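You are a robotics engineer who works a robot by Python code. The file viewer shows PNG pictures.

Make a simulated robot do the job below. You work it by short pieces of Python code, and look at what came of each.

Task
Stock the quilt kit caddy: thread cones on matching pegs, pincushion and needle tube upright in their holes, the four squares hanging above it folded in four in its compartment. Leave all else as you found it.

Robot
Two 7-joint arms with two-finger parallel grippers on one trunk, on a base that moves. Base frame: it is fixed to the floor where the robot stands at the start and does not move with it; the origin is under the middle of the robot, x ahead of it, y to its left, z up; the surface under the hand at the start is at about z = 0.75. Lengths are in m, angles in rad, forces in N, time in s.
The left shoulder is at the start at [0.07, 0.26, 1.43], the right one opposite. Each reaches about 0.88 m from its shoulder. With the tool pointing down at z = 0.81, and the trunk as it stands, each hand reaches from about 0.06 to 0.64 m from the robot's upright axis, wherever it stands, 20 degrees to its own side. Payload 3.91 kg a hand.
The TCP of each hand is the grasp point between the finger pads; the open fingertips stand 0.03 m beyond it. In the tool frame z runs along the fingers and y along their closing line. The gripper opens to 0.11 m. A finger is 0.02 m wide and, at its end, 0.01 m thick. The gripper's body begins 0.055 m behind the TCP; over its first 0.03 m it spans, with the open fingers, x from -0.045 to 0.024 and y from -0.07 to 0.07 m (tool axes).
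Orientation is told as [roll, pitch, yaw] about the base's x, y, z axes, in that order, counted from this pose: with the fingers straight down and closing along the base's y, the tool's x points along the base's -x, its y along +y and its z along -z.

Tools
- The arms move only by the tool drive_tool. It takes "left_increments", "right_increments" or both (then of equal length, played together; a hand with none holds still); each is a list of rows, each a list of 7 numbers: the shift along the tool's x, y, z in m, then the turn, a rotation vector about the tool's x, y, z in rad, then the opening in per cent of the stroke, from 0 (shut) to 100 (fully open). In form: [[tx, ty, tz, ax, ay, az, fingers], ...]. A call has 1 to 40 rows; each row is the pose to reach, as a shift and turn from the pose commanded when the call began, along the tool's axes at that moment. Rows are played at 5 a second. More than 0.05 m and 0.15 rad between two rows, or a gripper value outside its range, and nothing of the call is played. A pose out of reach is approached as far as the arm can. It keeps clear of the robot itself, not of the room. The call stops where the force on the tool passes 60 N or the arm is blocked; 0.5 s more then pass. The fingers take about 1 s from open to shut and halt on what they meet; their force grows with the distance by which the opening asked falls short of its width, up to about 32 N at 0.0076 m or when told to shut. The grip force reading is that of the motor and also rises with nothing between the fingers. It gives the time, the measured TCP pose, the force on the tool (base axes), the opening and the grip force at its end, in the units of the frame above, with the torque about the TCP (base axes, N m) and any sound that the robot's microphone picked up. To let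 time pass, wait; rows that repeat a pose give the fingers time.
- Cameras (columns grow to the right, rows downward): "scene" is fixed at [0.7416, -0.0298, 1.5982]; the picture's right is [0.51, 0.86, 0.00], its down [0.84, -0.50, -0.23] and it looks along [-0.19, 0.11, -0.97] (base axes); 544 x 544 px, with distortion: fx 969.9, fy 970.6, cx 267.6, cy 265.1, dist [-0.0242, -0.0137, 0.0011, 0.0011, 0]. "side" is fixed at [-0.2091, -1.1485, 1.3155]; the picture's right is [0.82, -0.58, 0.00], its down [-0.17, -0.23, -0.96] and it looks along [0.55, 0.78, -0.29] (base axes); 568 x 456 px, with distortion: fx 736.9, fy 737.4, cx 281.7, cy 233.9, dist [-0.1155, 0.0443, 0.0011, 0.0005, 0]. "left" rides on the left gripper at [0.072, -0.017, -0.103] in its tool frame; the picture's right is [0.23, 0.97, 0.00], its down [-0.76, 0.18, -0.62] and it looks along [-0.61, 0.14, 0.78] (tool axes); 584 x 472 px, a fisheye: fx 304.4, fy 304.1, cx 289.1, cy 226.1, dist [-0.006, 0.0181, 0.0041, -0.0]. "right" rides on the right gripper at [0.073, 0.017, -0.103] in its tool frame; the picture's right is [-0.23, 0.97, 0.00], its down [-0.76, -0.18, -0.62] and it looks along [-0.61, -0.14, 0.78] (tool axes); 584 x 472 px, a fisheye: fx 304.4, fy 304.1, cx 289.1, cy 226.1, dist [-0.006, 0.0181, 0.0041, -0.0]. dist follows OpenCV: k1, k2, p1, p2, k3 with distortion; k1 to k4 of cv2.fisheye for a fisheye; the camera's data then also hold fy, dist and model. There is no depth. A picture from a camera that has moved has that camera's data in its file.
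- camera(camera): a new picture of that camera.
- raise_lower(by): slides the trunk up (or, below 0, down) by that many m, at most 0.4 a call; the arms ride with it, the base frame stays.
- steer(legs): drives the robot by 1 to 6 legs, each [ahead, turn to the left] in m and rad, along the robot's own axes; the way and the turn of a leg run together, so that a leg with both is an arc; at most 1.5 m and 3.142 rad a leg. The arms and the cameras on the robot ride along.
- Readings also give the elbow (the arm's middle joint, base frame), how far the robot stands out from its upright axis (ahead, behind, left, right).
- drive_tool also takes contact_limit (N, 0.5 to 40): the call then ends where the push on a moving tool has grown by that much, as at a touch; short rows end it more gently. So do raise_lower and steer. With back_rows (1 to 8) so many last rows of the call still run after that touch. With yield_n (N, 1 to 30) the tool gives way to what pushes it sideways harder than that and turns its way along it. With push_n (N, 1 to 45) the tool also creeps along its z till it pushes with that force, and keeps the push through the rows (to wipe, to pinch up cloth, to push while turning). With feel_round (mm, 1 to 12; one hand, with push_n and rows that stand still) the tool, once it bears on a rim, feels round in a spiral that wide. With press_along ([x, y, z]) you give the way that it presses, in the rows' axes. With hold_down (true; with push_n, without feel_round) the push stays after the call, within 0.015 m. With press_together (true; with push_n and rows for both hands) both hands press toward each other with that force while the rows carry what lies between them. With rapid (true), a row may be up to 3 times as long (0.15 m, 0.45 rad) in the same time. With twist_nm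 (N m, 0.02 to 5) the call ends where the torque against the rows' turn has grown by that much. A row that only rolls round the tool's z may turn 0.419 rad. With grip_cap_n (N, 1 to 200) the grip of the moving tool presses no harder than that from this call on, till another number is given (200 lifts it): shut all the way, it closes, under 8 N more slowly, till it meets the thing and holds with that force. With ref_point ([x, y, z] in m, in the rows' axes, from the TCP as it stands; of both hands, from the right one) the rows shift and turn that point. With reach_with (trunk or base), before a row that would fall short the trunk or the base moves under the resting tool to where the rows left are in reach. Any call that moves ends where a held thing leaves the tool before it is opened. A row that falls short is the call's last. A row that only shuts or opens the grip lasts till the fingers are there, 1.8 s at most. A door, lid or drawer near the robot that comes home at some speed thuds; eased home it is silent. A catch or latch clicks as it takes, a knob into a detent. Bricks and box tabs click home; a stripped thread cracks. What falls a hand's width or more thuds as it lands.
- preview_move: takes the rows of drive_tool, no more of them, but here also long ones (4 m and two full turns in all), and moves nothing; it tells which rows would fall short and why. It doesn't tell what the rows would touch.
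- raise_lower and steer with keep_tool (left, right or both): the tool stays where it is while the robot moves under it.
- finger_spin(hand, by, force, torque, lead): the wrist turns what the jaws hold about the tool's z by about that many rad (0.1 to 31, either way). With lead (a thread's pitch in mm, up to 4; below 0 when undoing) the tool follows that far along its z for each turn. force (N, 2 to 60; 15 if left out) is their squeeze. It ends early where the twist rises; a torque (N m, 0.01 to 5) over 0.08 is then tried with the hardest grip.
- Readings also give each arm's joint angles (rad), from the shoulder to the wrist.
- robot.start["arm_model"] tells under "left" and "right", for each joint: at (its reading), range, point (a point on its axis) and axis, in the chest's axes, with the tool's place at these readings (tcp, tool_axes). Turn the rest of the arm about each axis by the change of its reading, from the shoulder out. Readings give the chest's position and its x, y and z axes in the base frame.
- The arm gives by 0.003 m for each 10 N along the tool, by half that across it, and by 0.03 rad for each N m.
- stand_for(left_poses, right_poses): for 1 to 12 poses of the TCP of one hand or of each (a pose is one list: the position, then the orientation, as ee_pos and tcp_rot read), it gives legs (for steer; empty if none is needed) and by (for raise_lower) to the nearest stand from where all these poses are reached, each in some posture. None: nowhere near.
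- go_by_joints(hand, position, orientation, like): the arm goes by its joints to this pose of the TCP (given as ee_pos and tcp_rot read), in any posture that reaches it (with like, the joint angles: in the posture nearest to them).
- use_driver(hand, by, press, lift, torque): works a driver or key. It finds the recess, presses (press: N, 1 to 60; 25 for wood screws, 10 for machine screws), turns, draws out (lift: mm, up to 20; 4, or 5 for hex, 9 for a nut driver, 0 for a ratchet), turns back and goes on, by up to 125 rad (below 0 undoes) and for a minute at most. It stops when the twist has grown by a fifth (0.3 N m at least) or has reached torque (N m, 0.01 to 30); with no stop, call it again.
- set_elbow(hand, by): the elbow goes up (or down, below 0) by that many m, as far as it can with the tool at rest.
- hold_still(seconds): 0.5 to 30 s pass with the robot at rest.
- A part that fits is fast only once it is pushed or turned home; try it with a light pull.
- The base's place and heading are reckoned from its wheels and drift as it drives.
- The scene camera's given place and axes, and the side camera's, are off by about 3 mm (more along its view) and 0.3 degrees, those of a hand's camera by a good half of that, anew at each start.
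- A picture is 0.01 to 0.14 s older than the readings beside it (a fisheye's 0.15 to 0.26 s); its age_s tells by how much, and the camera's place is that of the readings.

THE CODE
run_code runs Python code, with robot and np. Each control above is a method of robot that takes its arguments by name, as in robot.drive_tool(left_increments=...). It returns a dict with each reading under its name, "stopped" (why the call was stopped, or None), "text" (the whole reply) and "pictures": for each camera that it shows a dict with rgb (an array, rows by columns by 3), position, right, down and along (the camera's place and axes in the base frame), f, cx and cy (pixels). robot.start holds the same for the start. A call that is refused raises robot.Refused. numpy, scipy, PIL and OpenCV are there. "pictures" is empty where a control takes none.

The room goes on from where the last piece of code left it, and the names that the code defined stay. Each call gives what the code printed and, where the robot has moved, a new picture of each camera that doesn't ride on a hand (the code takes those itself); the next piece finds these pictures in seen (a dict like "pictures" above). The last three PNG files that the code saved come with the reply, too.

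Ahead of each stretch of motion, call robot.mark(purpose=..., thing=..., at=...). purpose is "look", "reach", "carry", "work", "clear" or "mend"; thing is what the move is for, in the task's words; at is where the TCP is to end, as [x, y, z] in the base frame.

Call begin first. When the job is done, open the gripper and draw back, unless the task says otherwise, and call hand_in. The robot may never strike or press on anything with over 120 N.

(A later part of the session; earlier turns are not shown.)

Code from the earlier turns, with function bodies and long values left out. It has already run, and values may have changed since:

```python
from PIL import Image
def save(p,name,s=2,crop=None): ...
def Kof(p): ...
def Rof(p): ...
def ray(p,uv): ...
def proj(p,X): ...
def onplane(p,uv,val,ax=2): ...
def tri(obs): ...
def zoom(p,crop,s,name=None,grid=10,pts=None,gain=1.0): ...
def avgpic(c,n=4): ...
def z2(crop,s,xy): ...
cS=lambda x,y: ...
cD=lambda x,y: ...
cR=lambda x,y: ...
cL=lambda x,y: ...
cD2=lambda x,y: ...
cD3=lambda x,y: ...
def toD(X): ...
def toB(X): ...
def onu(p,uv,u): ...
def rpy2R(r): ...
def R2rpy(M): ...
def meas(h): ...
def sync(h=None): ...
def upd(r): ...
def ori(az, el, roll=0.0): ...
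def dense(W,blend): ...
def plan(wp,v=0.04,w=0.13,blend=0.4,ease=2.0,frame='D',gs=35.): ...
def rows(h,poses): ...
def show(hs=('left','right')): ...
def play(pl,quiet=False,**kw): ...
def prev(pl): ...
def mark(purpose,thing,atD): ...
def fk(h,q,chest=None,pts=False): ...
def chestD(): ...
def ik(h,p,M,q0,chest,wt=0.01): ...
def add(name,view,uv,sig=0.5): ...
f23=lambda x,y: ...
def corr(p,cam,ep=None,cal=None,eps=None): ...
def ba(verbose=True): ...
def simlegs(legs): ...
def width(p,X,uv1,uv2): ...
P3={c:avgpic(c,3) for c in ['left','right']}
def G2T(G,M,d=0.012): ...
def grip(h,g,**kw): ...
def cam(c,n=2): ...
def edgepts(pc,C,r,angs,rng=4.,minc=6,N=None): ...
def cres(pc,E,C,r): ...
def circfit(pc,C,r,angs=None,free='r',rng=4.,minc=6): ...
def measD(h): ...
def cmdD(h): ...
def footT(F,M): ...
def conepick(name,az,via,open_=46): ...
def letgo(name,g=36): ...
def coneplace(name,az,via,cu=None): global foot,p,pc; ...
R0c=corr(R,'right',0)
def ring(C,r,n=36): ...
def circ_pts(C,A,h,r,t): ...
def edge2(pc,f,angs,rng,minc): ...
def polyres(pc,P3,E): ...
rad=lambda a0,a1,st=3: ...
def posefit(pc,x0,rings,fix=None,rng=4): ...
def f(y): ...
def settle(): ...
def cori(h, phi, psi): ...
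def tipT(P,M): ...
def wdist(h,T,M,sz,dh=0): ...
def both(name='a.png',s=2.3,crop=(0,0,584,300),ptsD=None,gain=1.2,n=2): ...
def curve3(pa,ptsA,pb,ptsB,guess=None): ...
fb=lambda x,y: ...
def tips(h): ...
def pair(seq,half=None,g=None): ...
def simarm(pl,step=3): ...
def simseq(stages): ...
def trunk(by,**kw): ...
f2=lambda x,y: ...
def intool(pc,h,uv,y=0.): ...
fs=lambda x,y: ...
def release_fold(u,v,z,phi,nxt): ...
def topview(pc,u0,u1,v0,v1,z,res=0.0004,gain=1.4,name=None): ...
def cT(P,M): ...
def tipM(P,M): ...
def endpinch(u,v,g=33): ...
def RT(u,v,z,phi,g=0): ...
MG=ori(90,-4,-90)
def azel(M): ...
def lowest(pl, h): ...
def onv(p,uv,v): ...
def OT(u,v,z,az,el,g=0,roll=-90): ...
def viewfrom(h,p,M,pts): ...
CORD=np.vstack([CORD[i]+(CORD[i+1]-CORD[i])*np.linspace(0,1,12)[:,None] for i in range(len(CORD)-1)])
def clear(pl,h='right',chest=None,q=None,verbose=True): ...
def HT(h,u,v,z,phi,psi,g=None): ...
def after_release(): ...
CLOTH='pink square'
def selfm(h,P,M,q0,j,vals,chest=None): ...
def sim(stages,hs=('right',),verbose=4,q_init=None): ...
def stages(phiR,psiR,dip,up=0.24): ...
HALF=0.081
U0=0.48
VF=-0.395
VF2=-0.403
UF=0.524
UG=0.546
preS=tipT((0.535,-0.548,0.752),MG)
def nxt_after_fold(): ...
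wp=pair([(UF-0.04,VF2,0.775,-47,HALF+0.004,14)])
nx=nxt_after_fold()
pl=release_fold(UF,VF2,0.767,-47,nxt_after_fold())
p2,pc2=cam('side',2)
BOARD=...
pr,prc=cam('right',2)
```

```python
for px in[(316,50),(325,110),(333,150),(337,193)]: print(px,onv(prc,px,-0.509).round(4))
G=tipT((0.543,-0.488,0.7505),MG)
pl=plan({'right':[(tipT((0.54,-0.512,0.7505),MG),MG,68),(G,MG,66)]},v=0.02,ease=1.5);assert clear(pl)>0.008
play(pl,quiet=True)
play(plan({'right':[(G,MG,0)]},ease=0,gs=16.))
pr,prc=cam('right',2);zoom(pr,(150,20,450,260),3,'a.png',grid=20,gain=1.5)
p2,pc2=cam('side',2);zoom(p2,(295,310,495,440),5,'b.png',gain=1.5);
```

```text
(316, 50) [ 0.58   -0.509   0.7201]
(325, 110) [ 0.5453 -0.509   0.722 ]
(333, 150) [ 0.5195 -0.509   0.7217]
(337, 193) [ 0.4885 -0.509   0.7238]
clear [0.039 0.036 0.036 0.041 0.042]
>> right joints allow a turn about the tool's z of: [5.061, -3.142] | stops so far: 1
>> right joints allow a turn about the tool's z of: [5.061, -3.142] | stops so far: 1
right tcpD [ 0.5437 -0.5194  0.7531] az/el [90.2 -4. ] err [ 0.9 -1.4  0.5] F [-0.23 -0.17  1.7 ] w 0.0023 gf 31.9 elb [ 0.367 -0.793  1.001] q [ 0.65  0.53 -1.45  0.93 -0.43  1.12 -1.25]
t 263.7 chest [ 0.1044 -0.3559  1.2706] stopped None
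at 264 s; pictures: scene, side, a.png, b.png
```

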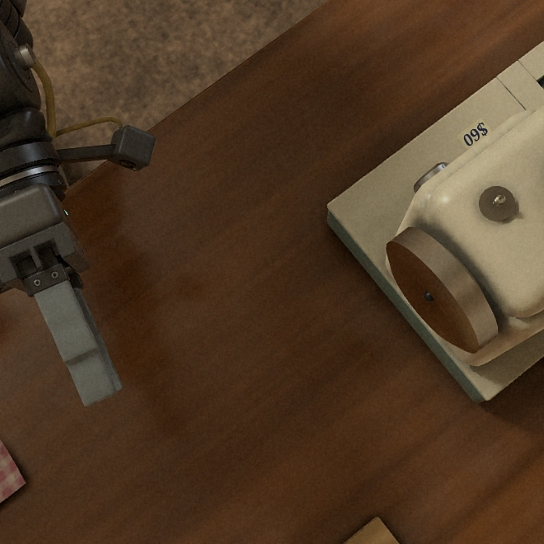

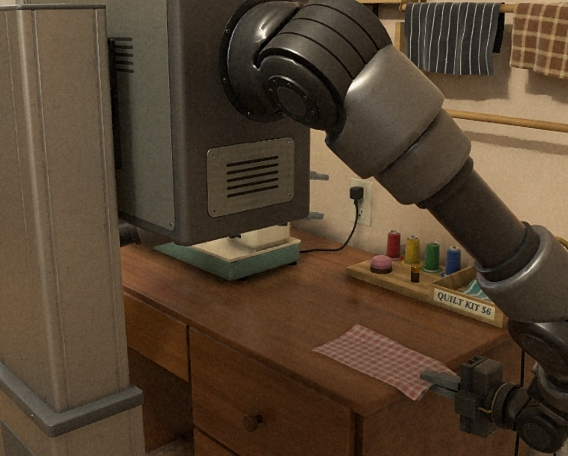

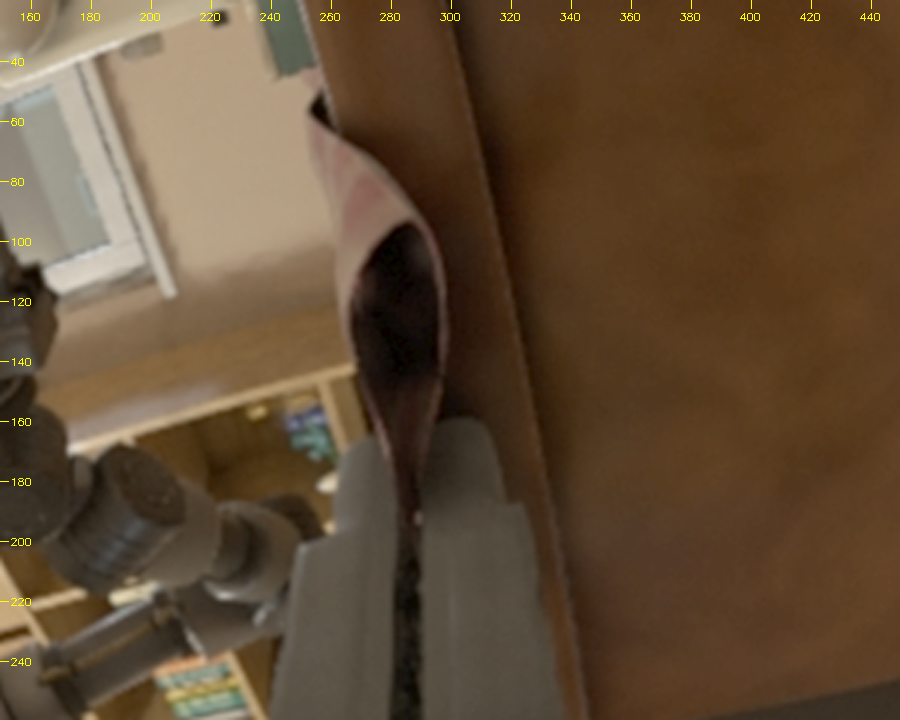

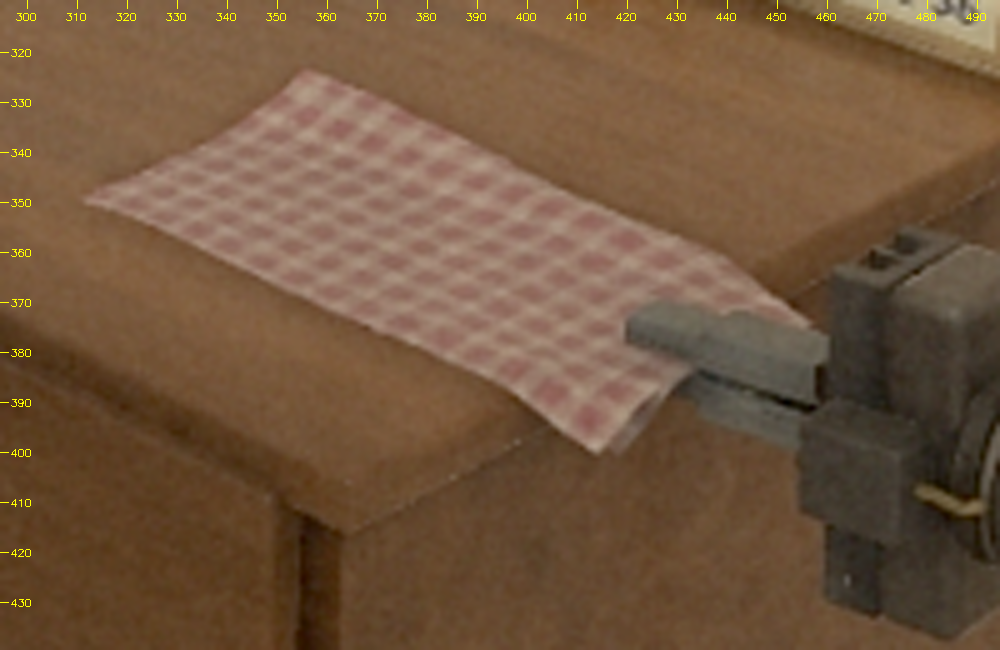

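```python
VC=-0.392
def carry_strip(ug,zt,ut=0.841):
    return [OT(ug,-0.476,0.80,90,-8),OT(ug+0.008,-0.425,0.92,86,-16),OT(0.635,-0.39,zt-0.04,52,-22),OT(0.75,VC,zt,10,-25),OT(ut,VC,zt,0,-27)]
wpR=carry_strip(0.543,1.08)
pl=plan({'right':wpR},v=0.034,w=0.11,ease=2.5);r=prev(pl);assert 'every row' in r['text'] and clear(pl)>0.01
mark('carry',CLOTH,RT(0.841,VC,0.99,-27)[0])
play(pl,quiet=True)
trunk(-0.09);show()
pr,prc=cam('right',1);a=zoom(pr,(230,0,584,260),2.5,grid=20,gain=1.5)
p2,pc2=cam('side',1);b=zoom(p2,(420,200,568,330),5,gain=1.4)
Image.fromarray(np.hstack([a,b])).save('a.png')
```

```text
23 rows: every row is in reach
clear [0.042 0.039 0.04  0.048 0.058 0.07  0.089 0.111 0.13  0.149 0.168 0.184 0.198 0.208 0.217 0.224 0.232 0.239 0.246 0.25  0.251 0.253 0.254]
>> right joints allow a turn about the tool's z of: [4.014, -4.712] | stops so far: 1
left tcpD [ 0.6014 -0.1728  0.8975] az/el [-14.2  -9.7] err [ 0.1 -0.   0.4] F [-0.31  0.65  0.4 ] w 0.0627 gf 0.1 elb [0.191 0.05  0.832] q [-0.08  0.45 -0.54  2.29  0.41 -0.68 -1.38]
right tcpD [ 0.8138 -0.3926  1.0043] az/el [  0.2 -26.8] err [-0.4 -0.7  0.7] F [-0.36  0.35 -0.5 ] w 0.0023 gf 31.9 elb [ 0.518 -0.662  1.054] q [ 1.19  0.15 -1.15  1.5  -0.67 -1.31  0.21]
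t 270.6 chest [ 0.1042 -0.3559  1.181 ] stopped None
at 271 s; pictures: scene, side, a.png
```

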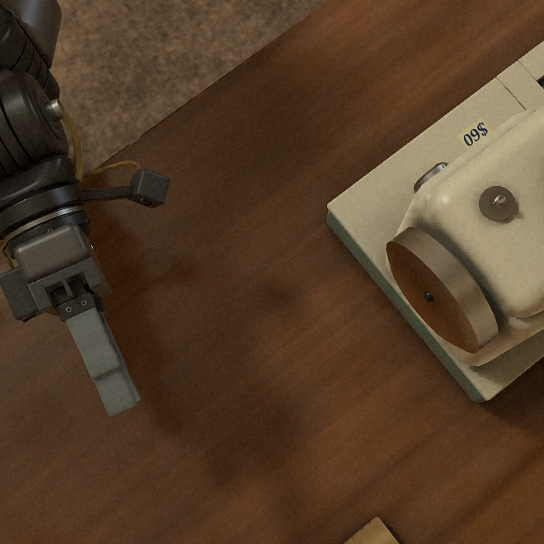

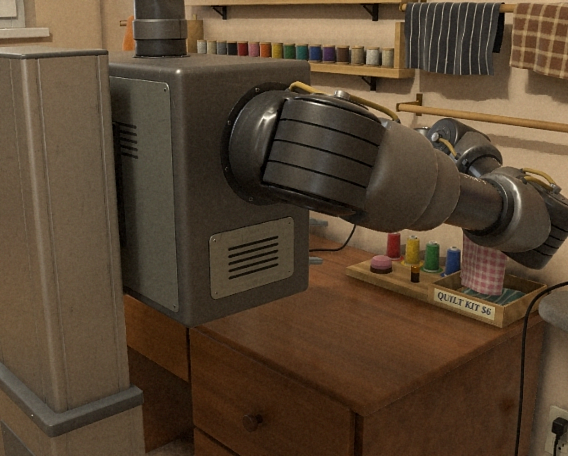

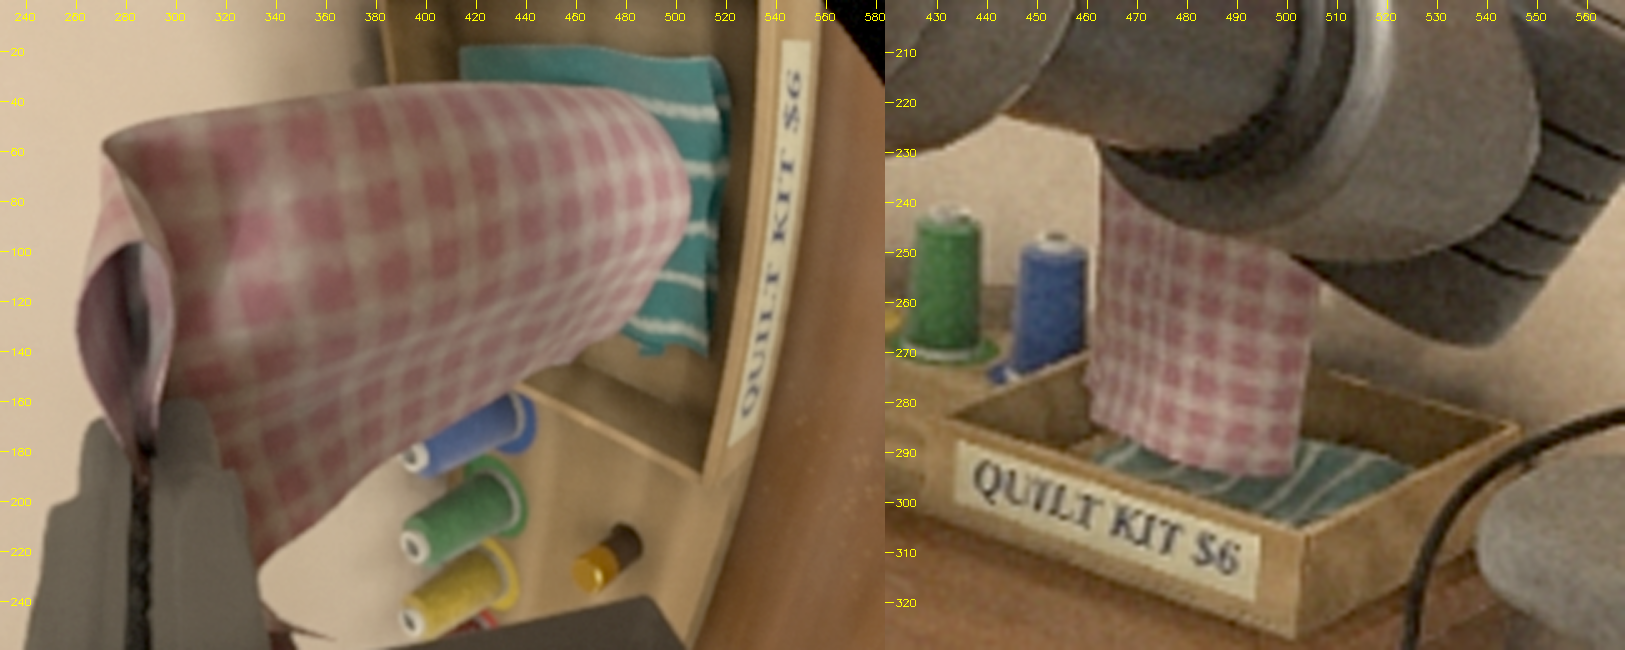

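```python
for obs in[[(prc,(478,133)),(pc2,(461.5,283.5))],[(prc,(484,38)),(pc2,(501,294))],[(prc,(506,78)),(pc2,(482,292))]]:
    X,e=tri(obs);print(toD(X).round(4),e)
pq,pqc=cam('left',1);zoom(pq,(150,60,400,260),4,'a.png',grid=20,gain=1.3);
```

```text
[ 0.8588 -0.3505  0.7913] [array([-0.6, -2.1]), array([-1. , -0.2])]
[ 0.8555 -0.4404  0.7937] [array([-2.8, -4.1]), array([-2.1,  0.2])]
[ 0.8324 -0.4115  0.7969] [array([-2.2, -4.8]), array([-2.2, -0.1])]
at 271 s; pictures: a.png
```

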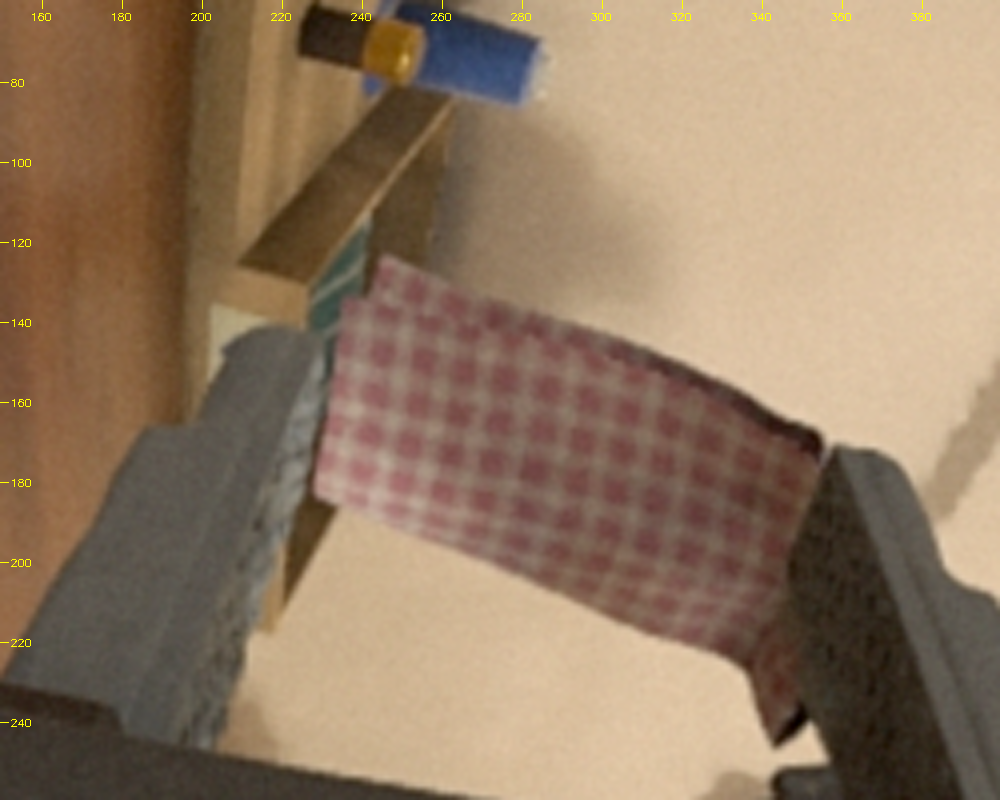

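```python
mark('work',CLOTH,RT(0.875,VC,0.795,-49)[0])
pl=plan({'right':[RT(0.838,VC,0.971,-27),RT(0.863,VC,0.957,-28),RT(0.92,VC,0.902,-31)]},v=0.02,blend=0.4);r=prev(pl);assert 'every row' in r['text']
play(pl);settle()
pr,prc=cam('right',2);a=zoom(pr,(230,0,584,260),2.5,grid=20,gain=1.5)
p2,pc2=cam('side',2);b=zoom(p2,(420,200,568,330),5,gain=1.4)
Image.fromarray(np.hstack([a,b])).save('a.png')
topview(prc,0.79,0.99,-0.50,-0.29,0.775,res=0.0003,name='b.png');
```

```text
9 rows: every row is in reach
>> right joints allow a turn about the tool's z of: [2.967, -4.363] | stops so far: 1
right tcpD [ 0.8943 -0.3933  0.9173] az/el [ -0.1 -30.7] err [ 0.2 -1.3 -0.2] F [-0.14  0.42  0.3 ] w 0.0023 gf 32.4 elb [ 0.526 -0.616  1.067] q [ 1.25  0.03 -1.4   0.98 -0.38 -0.92  0.11]
t 273.2 chest [ 0.1047 -0.356   1.181 ] stopped None
at 274 s; pictures: scene, side, a.png, b.png
```

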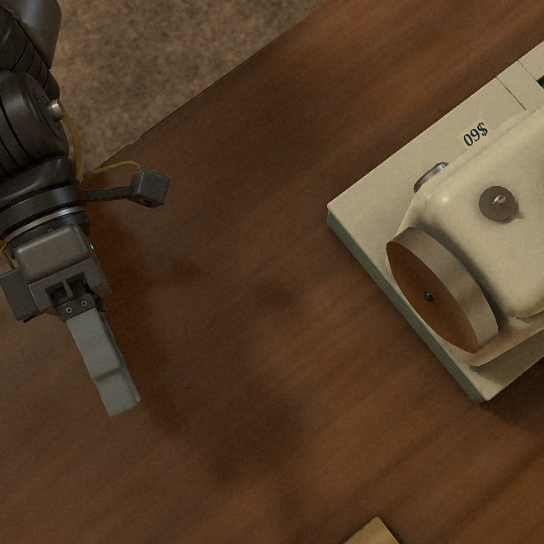

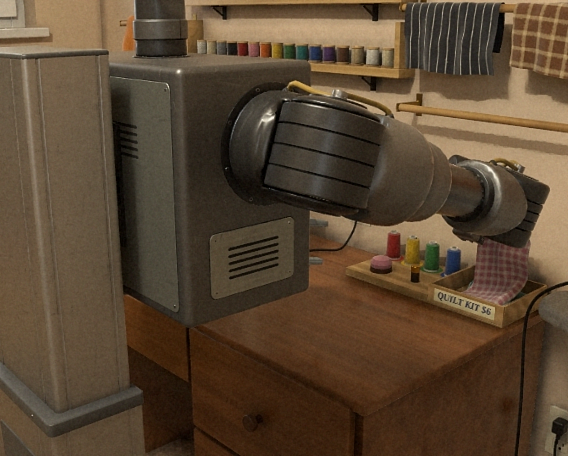

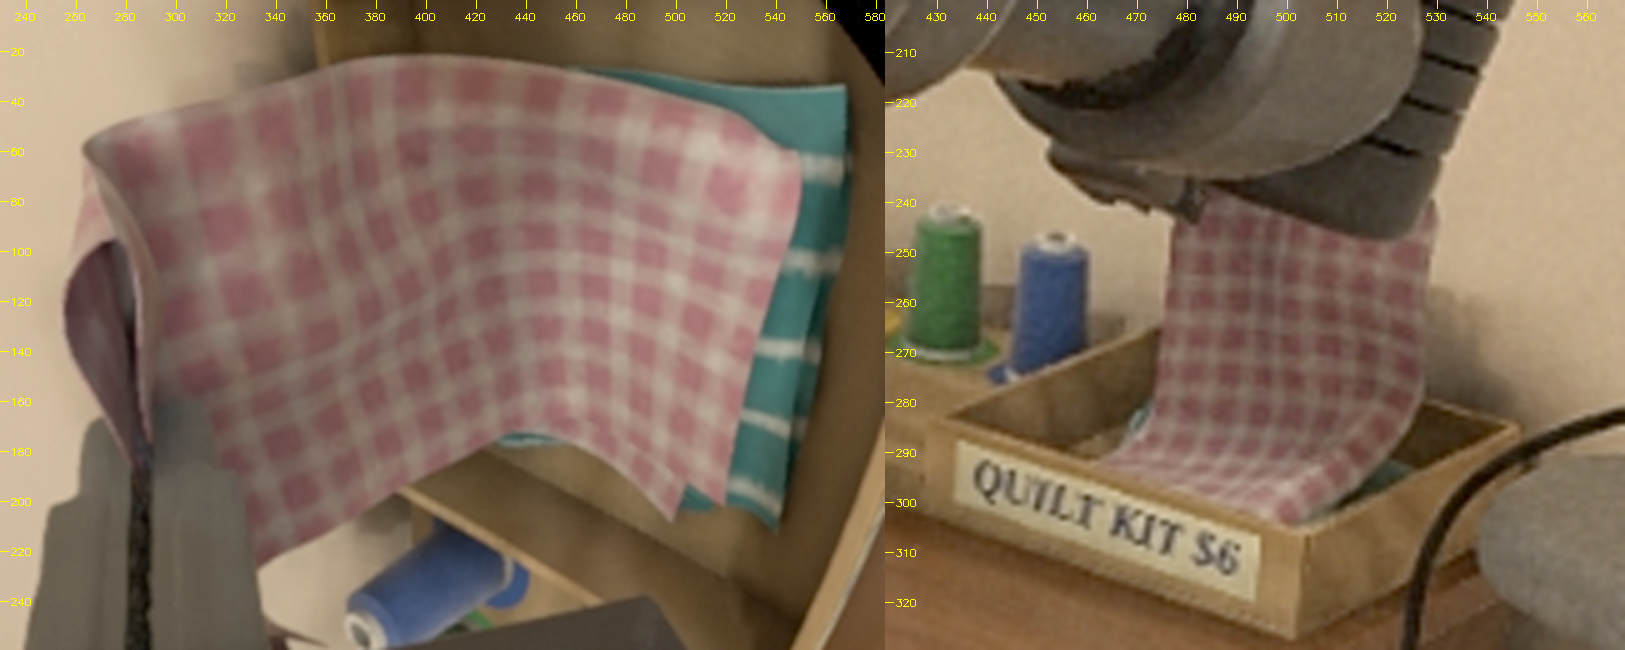

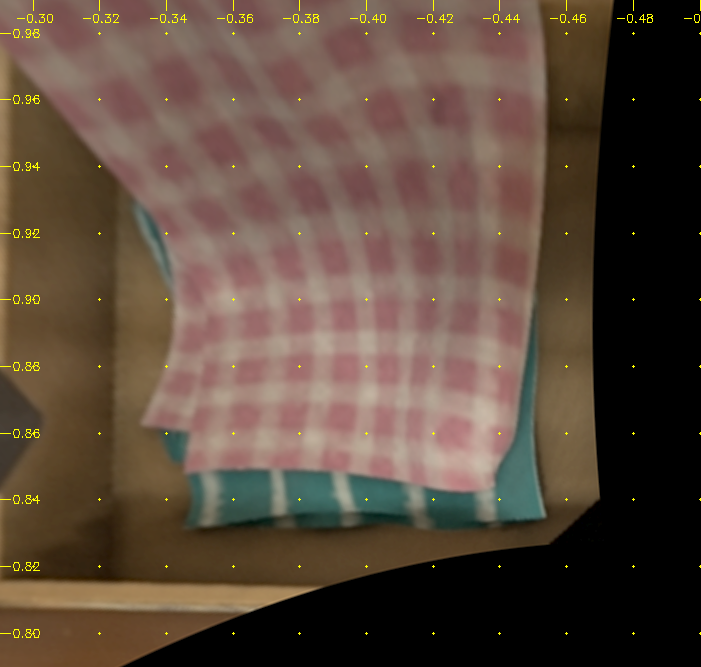

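```python
pl=plan({'right':[RT(0.936,VC,0.868,-36),RT(0.915,VC,0.828,-42),RT(0.888,VC,0.797,-45)]},v=0.02,blend=0.45);r=prev(pl);assert 'every row' in r['text']
play(pl)
pr,prc=cam('right',2);a=zoom(pr,(130,0,484,260),2.5,grid=20,gain=1.5)
p2,pc2=cam('side',2);b=zoom(p2,(420,200,568,330),5,gain=1.4)
Image.fromarray(np.hstack([a,b])).save('a.png')
```

```text
8 rows: every row is in reach
>> right joints allow a turn about the tool's z of: [2.793, -4.189] | stops so far: 1
right tcpD [ 0.867  -0.3927  0.8185] az/el [ -0.  -45.1] err [ 0.3 -0.7  0.3] F [-0.23  0.54  0.  ] w 0.0023 gf 32.0 elb [ 0.512 -0.584  1.035] q [ 1.15 -0.05 -1.3   0.77 -0.52 -0.82  0.09]
t 275.9 chest [ 0.1046 -0.3557  1.181 ] stopped None
at 276 s; pictures: scene, side, a.png
```

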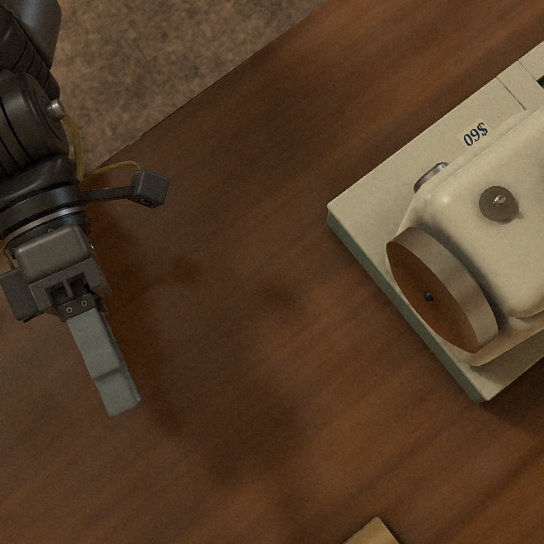

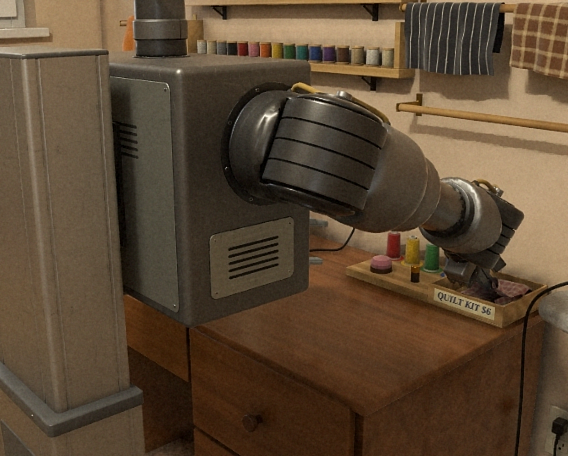

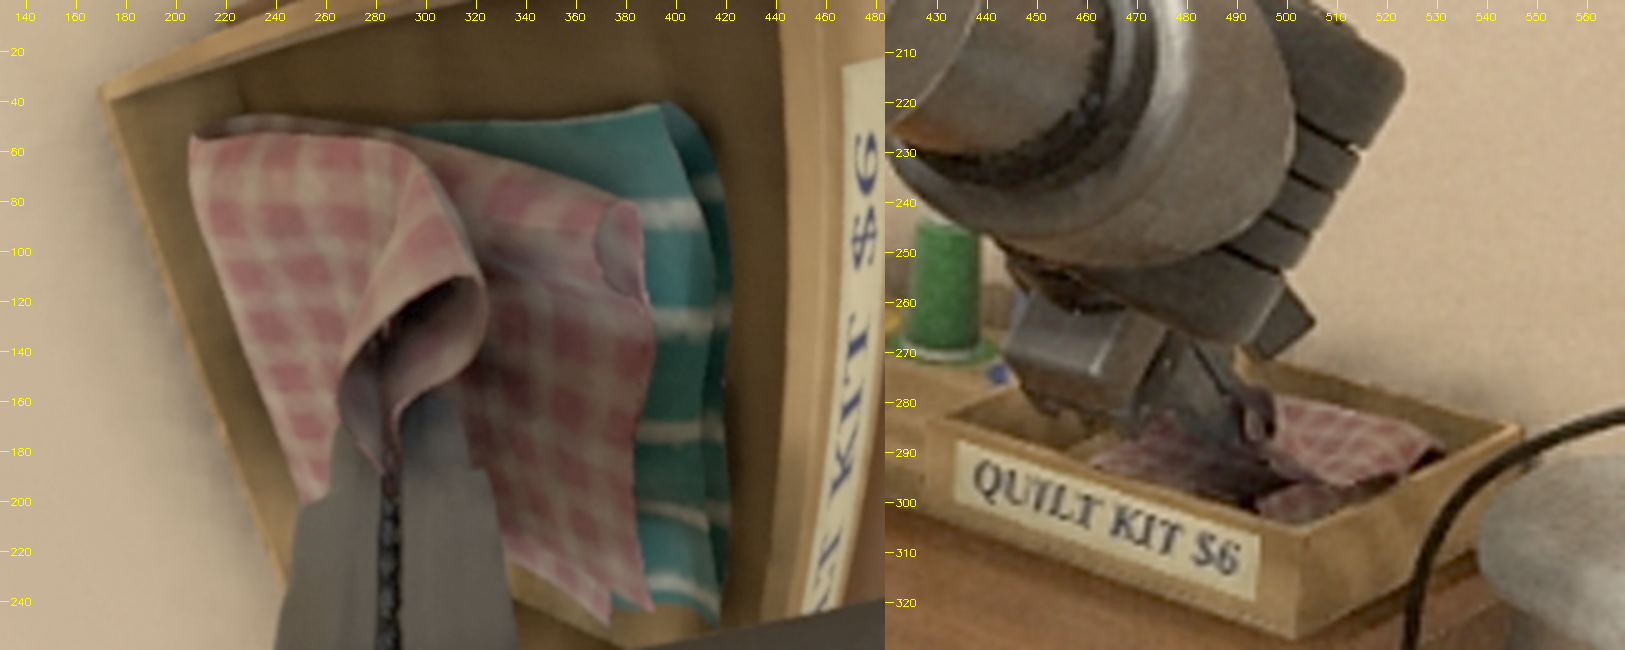

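```python
X,e=tri([(prc,(206,55)),(pc2,(531,290.5))]);print(toD(X).round(4),e)
X,e=tri([(prc,(380,81)),(pc2,(497,302))]);print(toD(X).round(4),e)
mark('clear',CLOTH,RT(0.83,-0.385,0.89,-34)[0])
play(plan({'right':[RT(0.884,VC,0.799,-45,12)]},ease=0,gs=6.),quiet=True)
pl=plan({'right':[RT(0.858,VC,0.82,-45,13),RT(0.83,-0.385,0.89,-34,25)]},v=0.03,blend=0.3)
play(pl);settle()
pr,prc=cam('right',2);a=zoom(pr,(200,0,554,260),2.5,grid=20,gain=1.5)
p2,pc2=cam('side',2);b=zoom(p2,(420,200,568,330),5,gain=1.4)
Image.fromarray(np.hstack([a,b])).save('a.png')
topview(prc,0.79,0.99,-0.50,-0.29,0.785,res=0.0003,name='b.png');
```

```text
[ 0.9545 -0.4582  0.7807] [array([ 2.2, -0.1]), array([ 0.4, -0.5])]
[ 0.842  -0.4413  0.7818] [array([-5.3, -7.8]), array([-1.8, -0.1])]
>> right joints allow a turn about the tool's z of: [2.793, -4.363] | stops so far: 1
>> right joints allow a turn about the tool's z of: [3.665, -4.712] | stops so far: 1
right tcpD [ 0.8057 -0.3865  0.9067] az/el [  0.2 -34.3] err [ 0.7 -1.4 -0.1] F [-0.09  0.11  0.1 ] w 0.0258 gf 0.1 elb [ 0.512 -0.653  1.033] q [ 1.15  0.13 -1.29  1.38 -0.63 -1.2   0.3 ]
t 278.8 chest [ 0.1047 -0.3559  1.1805] stopped None
at 279 s; pictures: scene, side, a.png, b.png
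```

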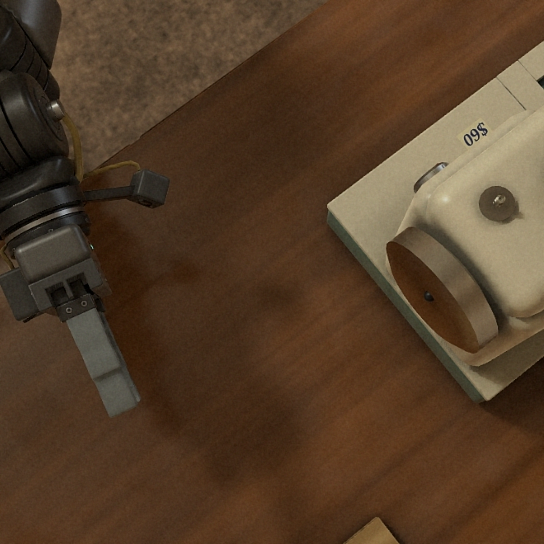

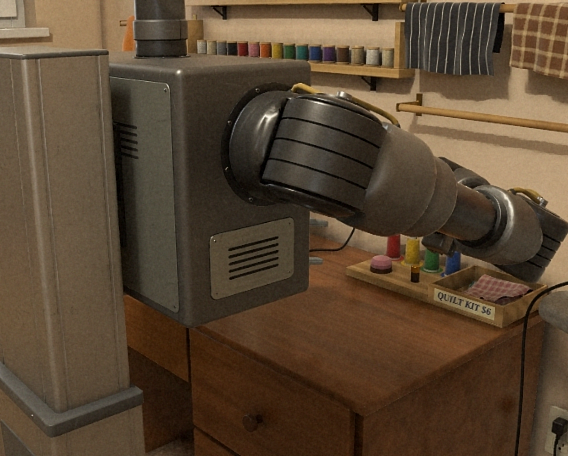

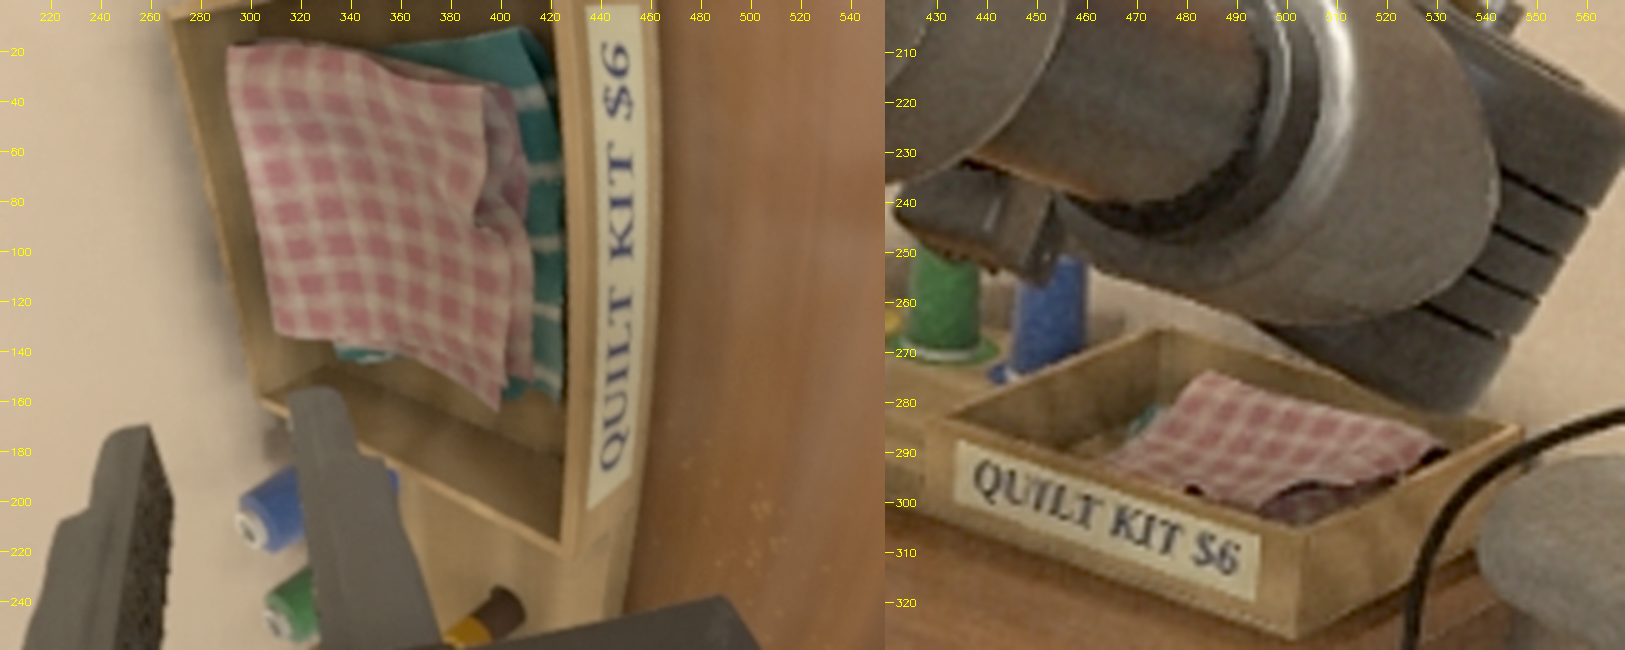

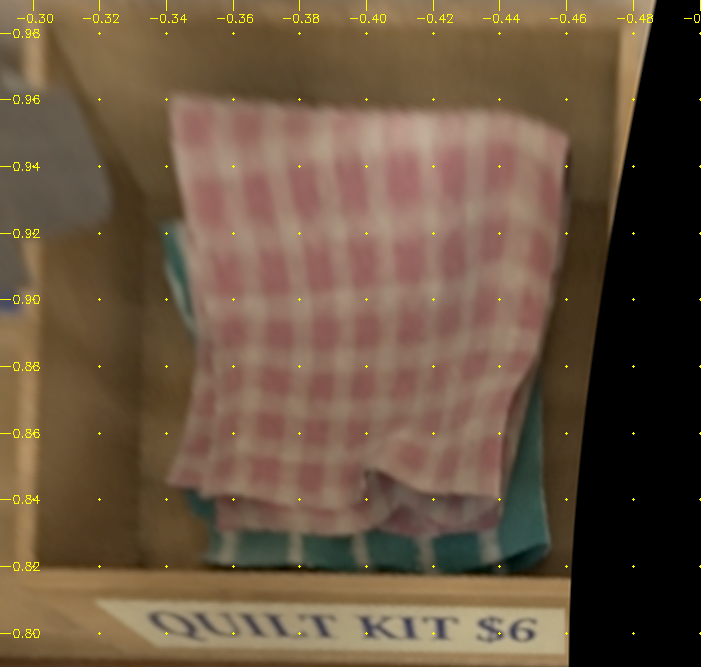

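```python
CLOTH='dark striped square';PSI={'left':10,'right':25};HALF=0.082
TL=np.array([0.914+0.008,-0.175,1.206+0.024]);TR=np.array([0.917+0.008,-0.322,1.204+0.024])
PH=26
def take_stages(TL,TR,vc):
    pre={'left':[HT('left',0.78,-0.175,1.16,8,11,58),HT('left',*(TL+[-0.045,0,-0.014]),PH,PSI['left'],58)],'right':[HT('right',0.845,-0.35,1.17,-3,14,45),HT('right',*(TR+[-0.045,0,-0.014]),PH,PSI['right'],58)]}
    app={'left':[HT('left',*(TL+[-0.010,0,-0.006]),PH,PSI['left'],58),HT('left',*TL,PH,PSI['left'],58)],'right':[HT('right',*(TR+[-0.010,0,-0.006]),PH,PSI['right'],58),HT('right',*TR,PH,PSI['right'],58)]}
    off=pair([(0.875,vc,1.26,18),(0.82,vc,1.35,8),(0.75,vc-0.01,1.40,0),(0.69,(vc+VF)/2,1.30,-6),(0.59,VF+0.01,1.08,-24),(U0+0.003,VF,0.985,-32)])
    lay=pair([(U0+0.002,VF,0.963,-32),(U0+0.118,VF,0.853,-44),(0.56,VF,0.825,-45),(0.524,VF,0.767,-47)])
    return pre,app,off,lay
st=take_stages(TL,TR,-0.2485)
sim([0.24,*st],hs=('right',),verbose=3);sim([0.24,*st],hs=('left',),verbose=5)
```

```text
1 r 2 tcp [ 0.81  -0.373  1.157] wr [ 0.63 -0.39  1.22] el [ 0.53 -0.67  1.32] [ 1.32  0.17 -1.77  1.45 -0.13 -1.12  0.29] 0.0 0.0 0.338
1 r 5 tcp [ 0.821 -0.356  1.174] wr [ 0.64 -0.4   1.18] el [ 0.54 -0.62  1.36] [ 1.48  0.01 -2.41  1.32  0.61 -1.09  0.24] 0.0 0.0 0.279
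1 r 8 tcp [ 0.846 -0.34   1.195] wr [ 0.68 -0.41  1.14] el [ 0.52 -0.58  1.3 ] [ 1.31 -0.1  -2.57  0.84  1.03 -0.85  0.04] 0.0 0.0 0.211
1 r 10 tcp [ 0.856 -0.335  1.202] wr [ 0.7  -0.41  1.13] el [ 0.5  -0.56  1.26] [ 1.21 -0.15 -2.57  0.55  1.05 -0.7   0.09] 0.0 0.0 0.195
2 r 2 tcp [ 0.895 -0.335  1.213] wr [ 0.74 -0.42  1.14] el [ 0.48 -0.52  1.24] [ 1.11 -0.25 -2.57  0.12  0.82 -0.52  0.39] 0.003 0.02 0.215
2 r 3 tcp [ 0.901 -0.335  1.216] wr [ 0.74 -0.42  1.15] el [ 0.48 -0.52  1.24] [ 1.12 -0.25 -2.57  0.12  0.81 -0.51  0.4 ] 0.005 0.03 0.219
3 r 2 tcp [ 0.848 -0.342  1.258] wr [ 0.73 -0.41  1.15] el [ 0.47 -0.49  1.23] [ 1.03 -0.31 -1.95  0.03  1.   -0.03  0.01] 0.035 0.2 0.219
3 r 5 tcp [ 0.791 -0.344  1.343] wr [ 0.73 -0.39  1.19] el [ 0.47 -0.48  1.25] [ 1.08 -0.35 -1.92  0.03  1.11 -0.04  0.05] 0.085 0.51 0.253
3 r 8 tcp [ 0.711 -0.367  1.376] wr [ 0.7  -0.39  1.17] el [ 0.46 -0.48  1.23] [ 1.02 -0.34 -1.96  0.03  1.34 -0.06  0.11] 0.129 0.84 0.233
3 r 11 tcp [ 0.663 -0.413  1.299] wr [ 0.68 -0.5   1.09] el [ 0.45 -0.55  1.18] [ 0.92 -0.14 -2.28  0.03  1.47 -0.09  0.43] 0.15 0.85 0.118
3 r 14 tcp [ 0.62  -0.444  1.21 ] wr [ 0.62 -0.54  1.01] el [ 0.41 -0.58  1.13] [ 0.75 -0.07 -2.27  0.03  1.47 -0.03  0.47] 0.169 0.78 0.095
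3 r 17 tcp [ 0.576 -0.47   1.122] wr [ 0.54 -0.58  0.92] el [ 0.35 -0.57  1.09] [ 0.53 -0.07 -1.67  0.03  1.47  0.59  0.37] 0.161 0.75 0.103
3 r 20 tcp [ 0.511 -0.485  1.044] wr [ 0.43 -0.59  0.86] el [ 0.29 -0.56  1.07] [ 0.32 -0.08 -1.33  0.03  1.47  0.9   0.27] 0.153 0.72 0.182
3 r 23 tcp [ 0.46  -0.49   0.999] wr [ 0.35 -0.59  0.83] el [ 0.25 -0.55  1.06] [ 0.18 -0.1  -1.14  0.03  1.47  1.05  0.19] 0.146 0.69 0.259
4 r 2 tcp [ 0.496 -0.49   0.944] wr [ 0.38 -0.61  0.83] el [ 0.24 -0.63  1.05] [ 0.27  0.07 -2.37  0.03  1.47 -0.08  0.54] 0.105 0.63 0.225
4 r 5 tcp [ 0.567 -0.49   0.869] wr [ 0.47 -0.63  0.85] el [ 0.3  -0.64  1.07] [ 0.45  0.1  -2.57  0.03  1.11  0.02  0.9 ] 0.077 0.46 0.126
4 r 8 tcp [ 0.51  -0.49   0.794] wr [ 0.4  -0.61  0.81] el [ 0.26 -0.63  1.05] [ 0.32  0.06 -2.51  0.03  1.02 -0.03  0.78] 0.061 0.35 0.206
4 r 9 tcp [ 0.505 -0.49   0.787] wr [ 0.39 -0.61  0.81] el [ 0.25 -0.63  1.05] [ 0.31  0.06 -2.5   0.03  1.   -0.03  0.77] 0.059 0.33 0.212
max err 0.1685 0.88 clear 0.089 j6 1.19 jump 0.62
1 l 4 tcp [ 0.727 -0.17   1.154] wr [ 0.54 -0.13  1.14] el [0.28 0.02 1.07] [ 0.18  0.37 -0.53  1.88  0.37 -0.32 -1.3 ] 0.0 0.0 0.486
1 l 9 tcp [ 0.845 -0.17   1.2  ] wr [ 0.67 -0.14  1.12] el [ 0.39 -0.03  1.11] [ 0.49  0.24 -0.52  1.34  0.38  0.19 -1.26] 0.0 0.0 0.452
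1 l 10 tcp [ 0.85  -0.17   1.203] wr [ 0.68 -0.14  1.12] el [ 0.39 -0.04  1.11] [ 0.51  0.23 -0.52  1.31  0.38  0.22 -1.26] 0.0 0.0 0.451
2 l 3 tcp [ 0.895 -0.17   1.217] wr [ 0.73 -0.14  1.13] el [ 0.43 -0.05  1.13] [ 0.63  0.19 -0.5   1.12  0.34  0.27 -1.23] 0.0 0.0 0.458
3 l 4 tcp [ 0.809 -0.161  1.315] wr [ 0.63 -0.13  1.28] el [0.4  0.01 1.13] [ 0.53  0.36 -0.46  1.86  0.24 -0.55 -1.23] 0.0 0.0 0.552
3 l 9 tcp [ 0.691 -0.202  1.352] wr [ 0.5  -0.17  1.36] el [ 0.37 -0.15  1.09] [ 0.42 -0.09 -0.26  2.34  0.43 -1.23 -1.93] 0.0 0.0 0.562
3 l 14 tcp [ 0.618 -0.262  1.211] wr [ 0.44 -0.23  1.26] el [ 0.2  -0.25  1.07] [-0.04 -0.38 -0.34  2.36  0.52 -0.97 -2.29] 0.0 0.0 0.514
3 l 19 tcp [ 0.534 -0.3    1.068] wr [ 0.37 -0.27  1.15] el [ 0.07 -0.22  1.08] [-0.38 -0.3  -0.47  2.22  0.48 -0.71 -2.13] 0.0 0.0 0.477
3 l 23 tcp [ 0.458 -0.308  1.001] wr [ 0.3  -0.27  1.1 ] el [ 0.01 -0.19  1.1 ] [-0.57 -0.23 -0.52  2.16  0.45 -0.55 -2.03] 0.0 0.0 0.492
4 l 4 tcp [ 0.546 -0.308  0.899] wr [ 0.4  -0.27  1.02] el [ 0.11 -0.19  1.06] [-0.27 -0.22 -0.36  1.76  0.34 -0.64 -1.78] 0.0 0.0 0.39
4 l 9 tcp [ 0.504 -0.308  0.789] wr [ 0.38 -0.27  0.93] el [ 0.11 -0.18  1.06] [-0.27 -0.2  -0.3   1.44  0.23 -0.43 -1.64] 0.0 0.0 0.385
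max err 0.0002 0.003 clear 0.367 j6 1.24 jump 0.57
at 279 s; pictures: none, as the robot has not moved
```

```python
def take_stages(TL,TR,vc,up2,mids):
    pre={'left':[mids[0],HT('left',*(TL+[-0.045,0,-0.014]),PH,PSI['left'],58)],'right':[mids[1],HT('right',*(TR+[-0.045,0,-0.014]),PH,PSI['right'],58)]}
    app={'left':[HT('left',*(TL+[-0.010,0,-0.006]),PH,PSI['left'],58),HT('left',*TL,PH,PSI['left'],58)],'right':[HT('right',*(TR+[-0.010,0,-0.006]),PH,PSI['right'],58),HT('right',*TR,PH,PSI['right'],58)]}
    off=pair([(0.87,vc,1.245,16),(0.81,vc,1.255,4)])
    car=pair([(0.73,vc-0.005,1.255+up2-0.01,0),(0.68,(vc+VF)/2,1.28,-7),(0.59,VF+0.01,1.08,-24),(U0+0.003,VF,0.985,-32)])
    lay=pair([(U0+0.002,VF,0.963,-32),(U0+0.118,VF,0.853,-44),(0.56,VF,0.825,-45),(0.524,VF,0.767,-47)])
    return [pre,app,off,up2,car,lay]
mids=[HT('left',0.78,-0.175,1.11,8,11,58),HT('right',0.835,-0.35,1.11,-8,20,45)]
st=take_stages(TL,TR,-0.2485,0.16,mids)
sim([0.08,*st],hs=('right',),verbose=3);sim([0.08,*st],hs=('left',),verbose=6)
```

```text
1 r 2 tcp [ 0.806 -0.377  1.028] wr [ 0.64 -0.4   1.11] el [ 0.52 -0.68  1.15] [ 1.26  0.2  -1.48  1.51 -0.41 -1.14  0.27] 0.0 0.0 0.234
1 r 5 tcp [ 0.808 -0.365  1.09 ] wr [ 0.63 -0.42  1.13] el [ 0.53 -0.7   1.21] [ 1.44  0.26 -1.8   1.61  0.06 -1.02  0.14] 0.0 0.0 0.232
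1 r 8 tcp [ 0.827 -0.35   1.15 ] wr [ 0.65 -0.42  1.13] el [ 0.54 -0.68  1.24] [ 1.55  0.19 -2.08  1.49  0.64 -0.88 -0.13] 0.0 0.0 0.207
1 r 11 tcp [ 0.853 -0.336  1.198] wr [ 0.7  -0.42  1.13] el [ 0.54 -0.63  1.23] [ 1.53  0.07 -2.2   1.18  0.95 -0.7  -0.26] 0.0 0.0 0.183
1 r 12 tcp [ 0.856 -0.335  1.202] wr [ 0.7  -0.41  1.13] el [ 0.54 -0.63  1.22] [ 1.52  0.05 -2.21  1.14  0.97 -0.68 -0.26] 0.0 0.0 0.182
2 r 2 tcp [ 0.895 -0.335  1.213] wr [ 0.74 -0.41  1.14] el [ 0.54 -0.61  1.22] [ 1.51  0.01 -2.16  0.93  0.84 -0.56 -0.11] 0.0 0.0 0.193
2 r 3 tcp [ 0.901 -0.335  1.216] wr [ 0.75 -0.41  1.14] el [ 0.54 -0.61  1.22] [ 1.51 -0.   -2.16  0.9   0.82 -0.55 -0.09] 0.0 0.0 0.196
3 r 2 tcp [ 0.843 -0.342  1.237] wr [ 0.68 -0.42  1.19] el [ 0.54 -0.67  1.28] [ 1.66  0.17 -2.09  1.42  0.68 -0.79 -0.14] 0.0 0.0 0.247
3 r 5 tcp [ 0.783 -0.343  1.253] wr [ 0.61 -0.42  1.24] el [ 0.53 -0.71  1.31] [ 1.72  0.29 -1.88  1.76  0.27 -0.98  0.04] 0.0 0.0 0.32
5 r 2 tcp [ 0.717 -0.35   1.402] wr [ 0.54 -0.43  1.4 ] el [ 0.52 -0.73  1.47] [ 1.72  0.34 -1.86  2.01  0.23 -1.17  0.05] 0.0 0.0 0.482
5 r 5 tcp [ 0.67  -0.393  1.325] wr [ 0.5  -0.47  1.34] el [ 0.52 -0.74  1.41] [ 1.59  0.35 -2.15  2.18  1.09 -1.2  -0.62] 0.0 0.0 0.401
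5 r 8 tcp [ 0.632 -0.431  1.238] wr [ 0.46 -0.51  1.27] el [ 0.5  -0.76  1.31] [ 1.31  0.42 -2.16  2.26  1.4  -1.06 -1.01] 0.0 0.0 0.367
5 r 11 tcp [ 0.591 -0.46   1.149] wr [ 0.43 -0.54  1.2 ] el [ 0.46 -0.79  1.26] [ 1.16  0.49 -2.26  2.27  1.42 -0.95 -0.98] 0.0 0.0 0.36
5 r 14 tcp [ 0.536 -0.482  1.067] wr [ 0.38 -0.56  1.14] el [ 0.43 -0.8   1.22] [ 0.99  0.53 -2.35  2.24  1.44 -0.84 -0.95] 0.0 0.0 0.353
5 r 17 tcp [ 0.466 -0.489  1.005] wr [ 0.32 -0.57  1.09] el [ 0.37 -0.81  1.16] [ 0.75  0.56 -2.33  2.21  1.47 -0.73 -1.02] 0.0 0.0 0.37
5 r 18 tcp [ 0.46  -0.49   0.999] wr [ 0.31 -0.57  1.09] el [ 0.36 -0.81  1.16] [ 0.73  0.56 -2.33  2.2   1.47 -0.72 -1.02] 0.0 0.0 0.372
6 r 2 tcp [ 0.496 -0.49   0.944] wr [ 0.36 -0.57  1.05] el [ 0.39 -0.8   1.18] [ 0.85  0.54 -2.37  1.96  1.16 -0.77 -0.54] 0.0 0.0 0.313
6 r 5 tcp [ 0.567 -0.49   0.869] wr [ 0.44 -0.57  0.99] el [ 0.42 -0.78  1.2 ] [ 0.94  0.48 -2.29  1.62  0.58 -0.65  0.1 ] 0.0 0.0 0.217
6 r 8 tcp [ 0.51  -0.49   0.794] wr [ 0.39 -0.57  0.92] el [ 0.39 -0.76  1.15] [ 0.76  0.42 -2.33  1.43  0.66 -0.58  0.1 ] 0.0 0.0 0.233
6 r 9 tcp [ 0.505 -0.49   0.787] wr [ 0.39 -0.57  0.91] el [ 0.38 -0.76  1.14] [ 0.75  0.41 -2.33  1.4   0.67 -0.57  0.11] 0.0 0.0 0.235
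max err 0.0001 0.001 clear 0.182 j6 1.23 jump 0.36
1 l 5 tcp [ 0.722 -0.17   1.082] wr [ 0.54 -0.13  1.07] el [0.31 0.03 0.93] [ 0.28  0.4  -0.5   2.09  0.33 -0.61 -1.31] 0.0 0.0 0.456
1 l 11 tcp [ 0.845 -0.17   1.198] wr [ 0.68 -0.14  1.12] el [ 0.43 -0.01  0.98] [ 0.64  0.3  -0.48  1.65  0.29 -0.23 -1.28] 0.0 0.0 0.451
1 l 12 tcp [ 0.85  -0.17   1.203] wr [ 0.68 -0.14  1.12] el [ 0.43 -0.01  0.99] [ 0.66  0.3  -0.48  1.63  0.29 -0.21 -1.28] 0.0 0.0 0.451
2 l 3 tcp [ 0.895 -0.17   1.217] wr [ 0.73 -0.14  1.13] el [ 0.46 -0.03  1.01] [ 0.77  0.26 -0.48  1.44  0.25 -0.14 -1.24] 0.0 0.0 0.454
3 l 5 tcp [ 0.781 -0.161  1.253] wr [ 0.59 -0.13  1.24] el [0.45 0.03 1.02] [ 0.73  0.4  -0.38  2.06 -0.08 -1.02 -0.96] 0.0 0.0 0.535
5 l 5 tcp [ 0.668 -0.211  1.325] wr [ 0.48 -0.18  1.34] el [ 0.3  -0.25  1.09] [ 0.28 -0.4  -0.02  2.39  0.07 -1.2  -2.01] 0.0 0.0 0.552
5 l 11 tcp [ 0.589 -0.279  1.15 ] wr [ 0.41 -0.25  1.21] el [ 0.14 -0.25  1.08] [-0.2  -0.39 -0.35  2.3   0.42 -0.86 -2.22] 0.0 0.0 0.498
5 l 17 tcp [ 0.464 -0.307  1.006] wr [ 0.3  -0.27  1.1 ] el [ 0.   -0.21  1.11] [-0.59 -0.29 -0.46  2.17  0.38 -0.56 -2.05] 0.0 0.0 0.491
5 l 18 tcp [ 0.458 -0.308  1.001] wr [ 0.3  -0.27  1.1 ] el [-0.   -0.21  1.11] [-0.6  -0.28 -0.47  2.16  0.38 -0.55 -2.04] 0.0 0.0 0.492
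6 l 5 tcp [ 0.565 -0.308  0.871] wr [ 0.43 -0.27  1.  ] el [ 0.14 -0.2   1.06] [-0.21 -0.26 -0.26  1.63  0.26 -0.63 -1.78] 0.0 0.0 0.367
6 l 9 tcp [ 0.504 -0.308  0.789] wr [ 0.38 -0.27  0.93] el [ 0.11 -0.19  1.06] [-0.28 -0.24 -0.24  1.44  0.2  -0.43 -1.7 ] 0.0 0.0 0.385
max err 0.0002 0.003 clear 0.367 j6 1.28 jump 0.5
at 279 s; pictures: none, as the robot has not moved
```

```python
mark('reach',CLOTH,tipT(TL,cori('left',PH,10)))
trunk(0.08)
pl=plan(st[0],v=0.04,w=0.13);r=prev(pl);assert 'every row' in r['text']
play(pl);settle()
PC=both('a.png',s=2.0,crop=(0,0,584,300),gain=1.3,ptsD=np.array([(0.914,-0.147,1.206),(0.917,-0.354,1.204)]))
```

```text
12 rows: every row is in reach
>> left joints allow a turn about the tool's z of: [2.094, -3.491] | right joints allow a turn about the tool's z of: [4.712, -2.967] | stops so far: 1
left tcpD [ 0.8507 -0.1701  1.2037] az/el [-11.1  25.4] err [ 0.3 -0.2  0.7] F [-0.44  0.46  0.1 ] w 0.0627 gf 0.1 elb [ 0.433 -0.014  0.987] q [ 0.65  0.29 -0.47  1.63  0.28 -0.21 -1.28]
right tcpD [ 0.8549 -0.3344  1.2023] az/el [27.5 23.3] err [-0.7  0.2  0.2] F [-0.16  0.32 -0.3 ] w 0.0638 gf 0.1 elb [ 0.54  -0.635  1.213] q [ 1.48  0.07 -2.13  1.15  0.96 -0.62 -0.33]
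t 283.8 chest [ 0.1044 -0.3559  1.2616] stopped None
at 284 s; pictures: scene, side, a.png
```

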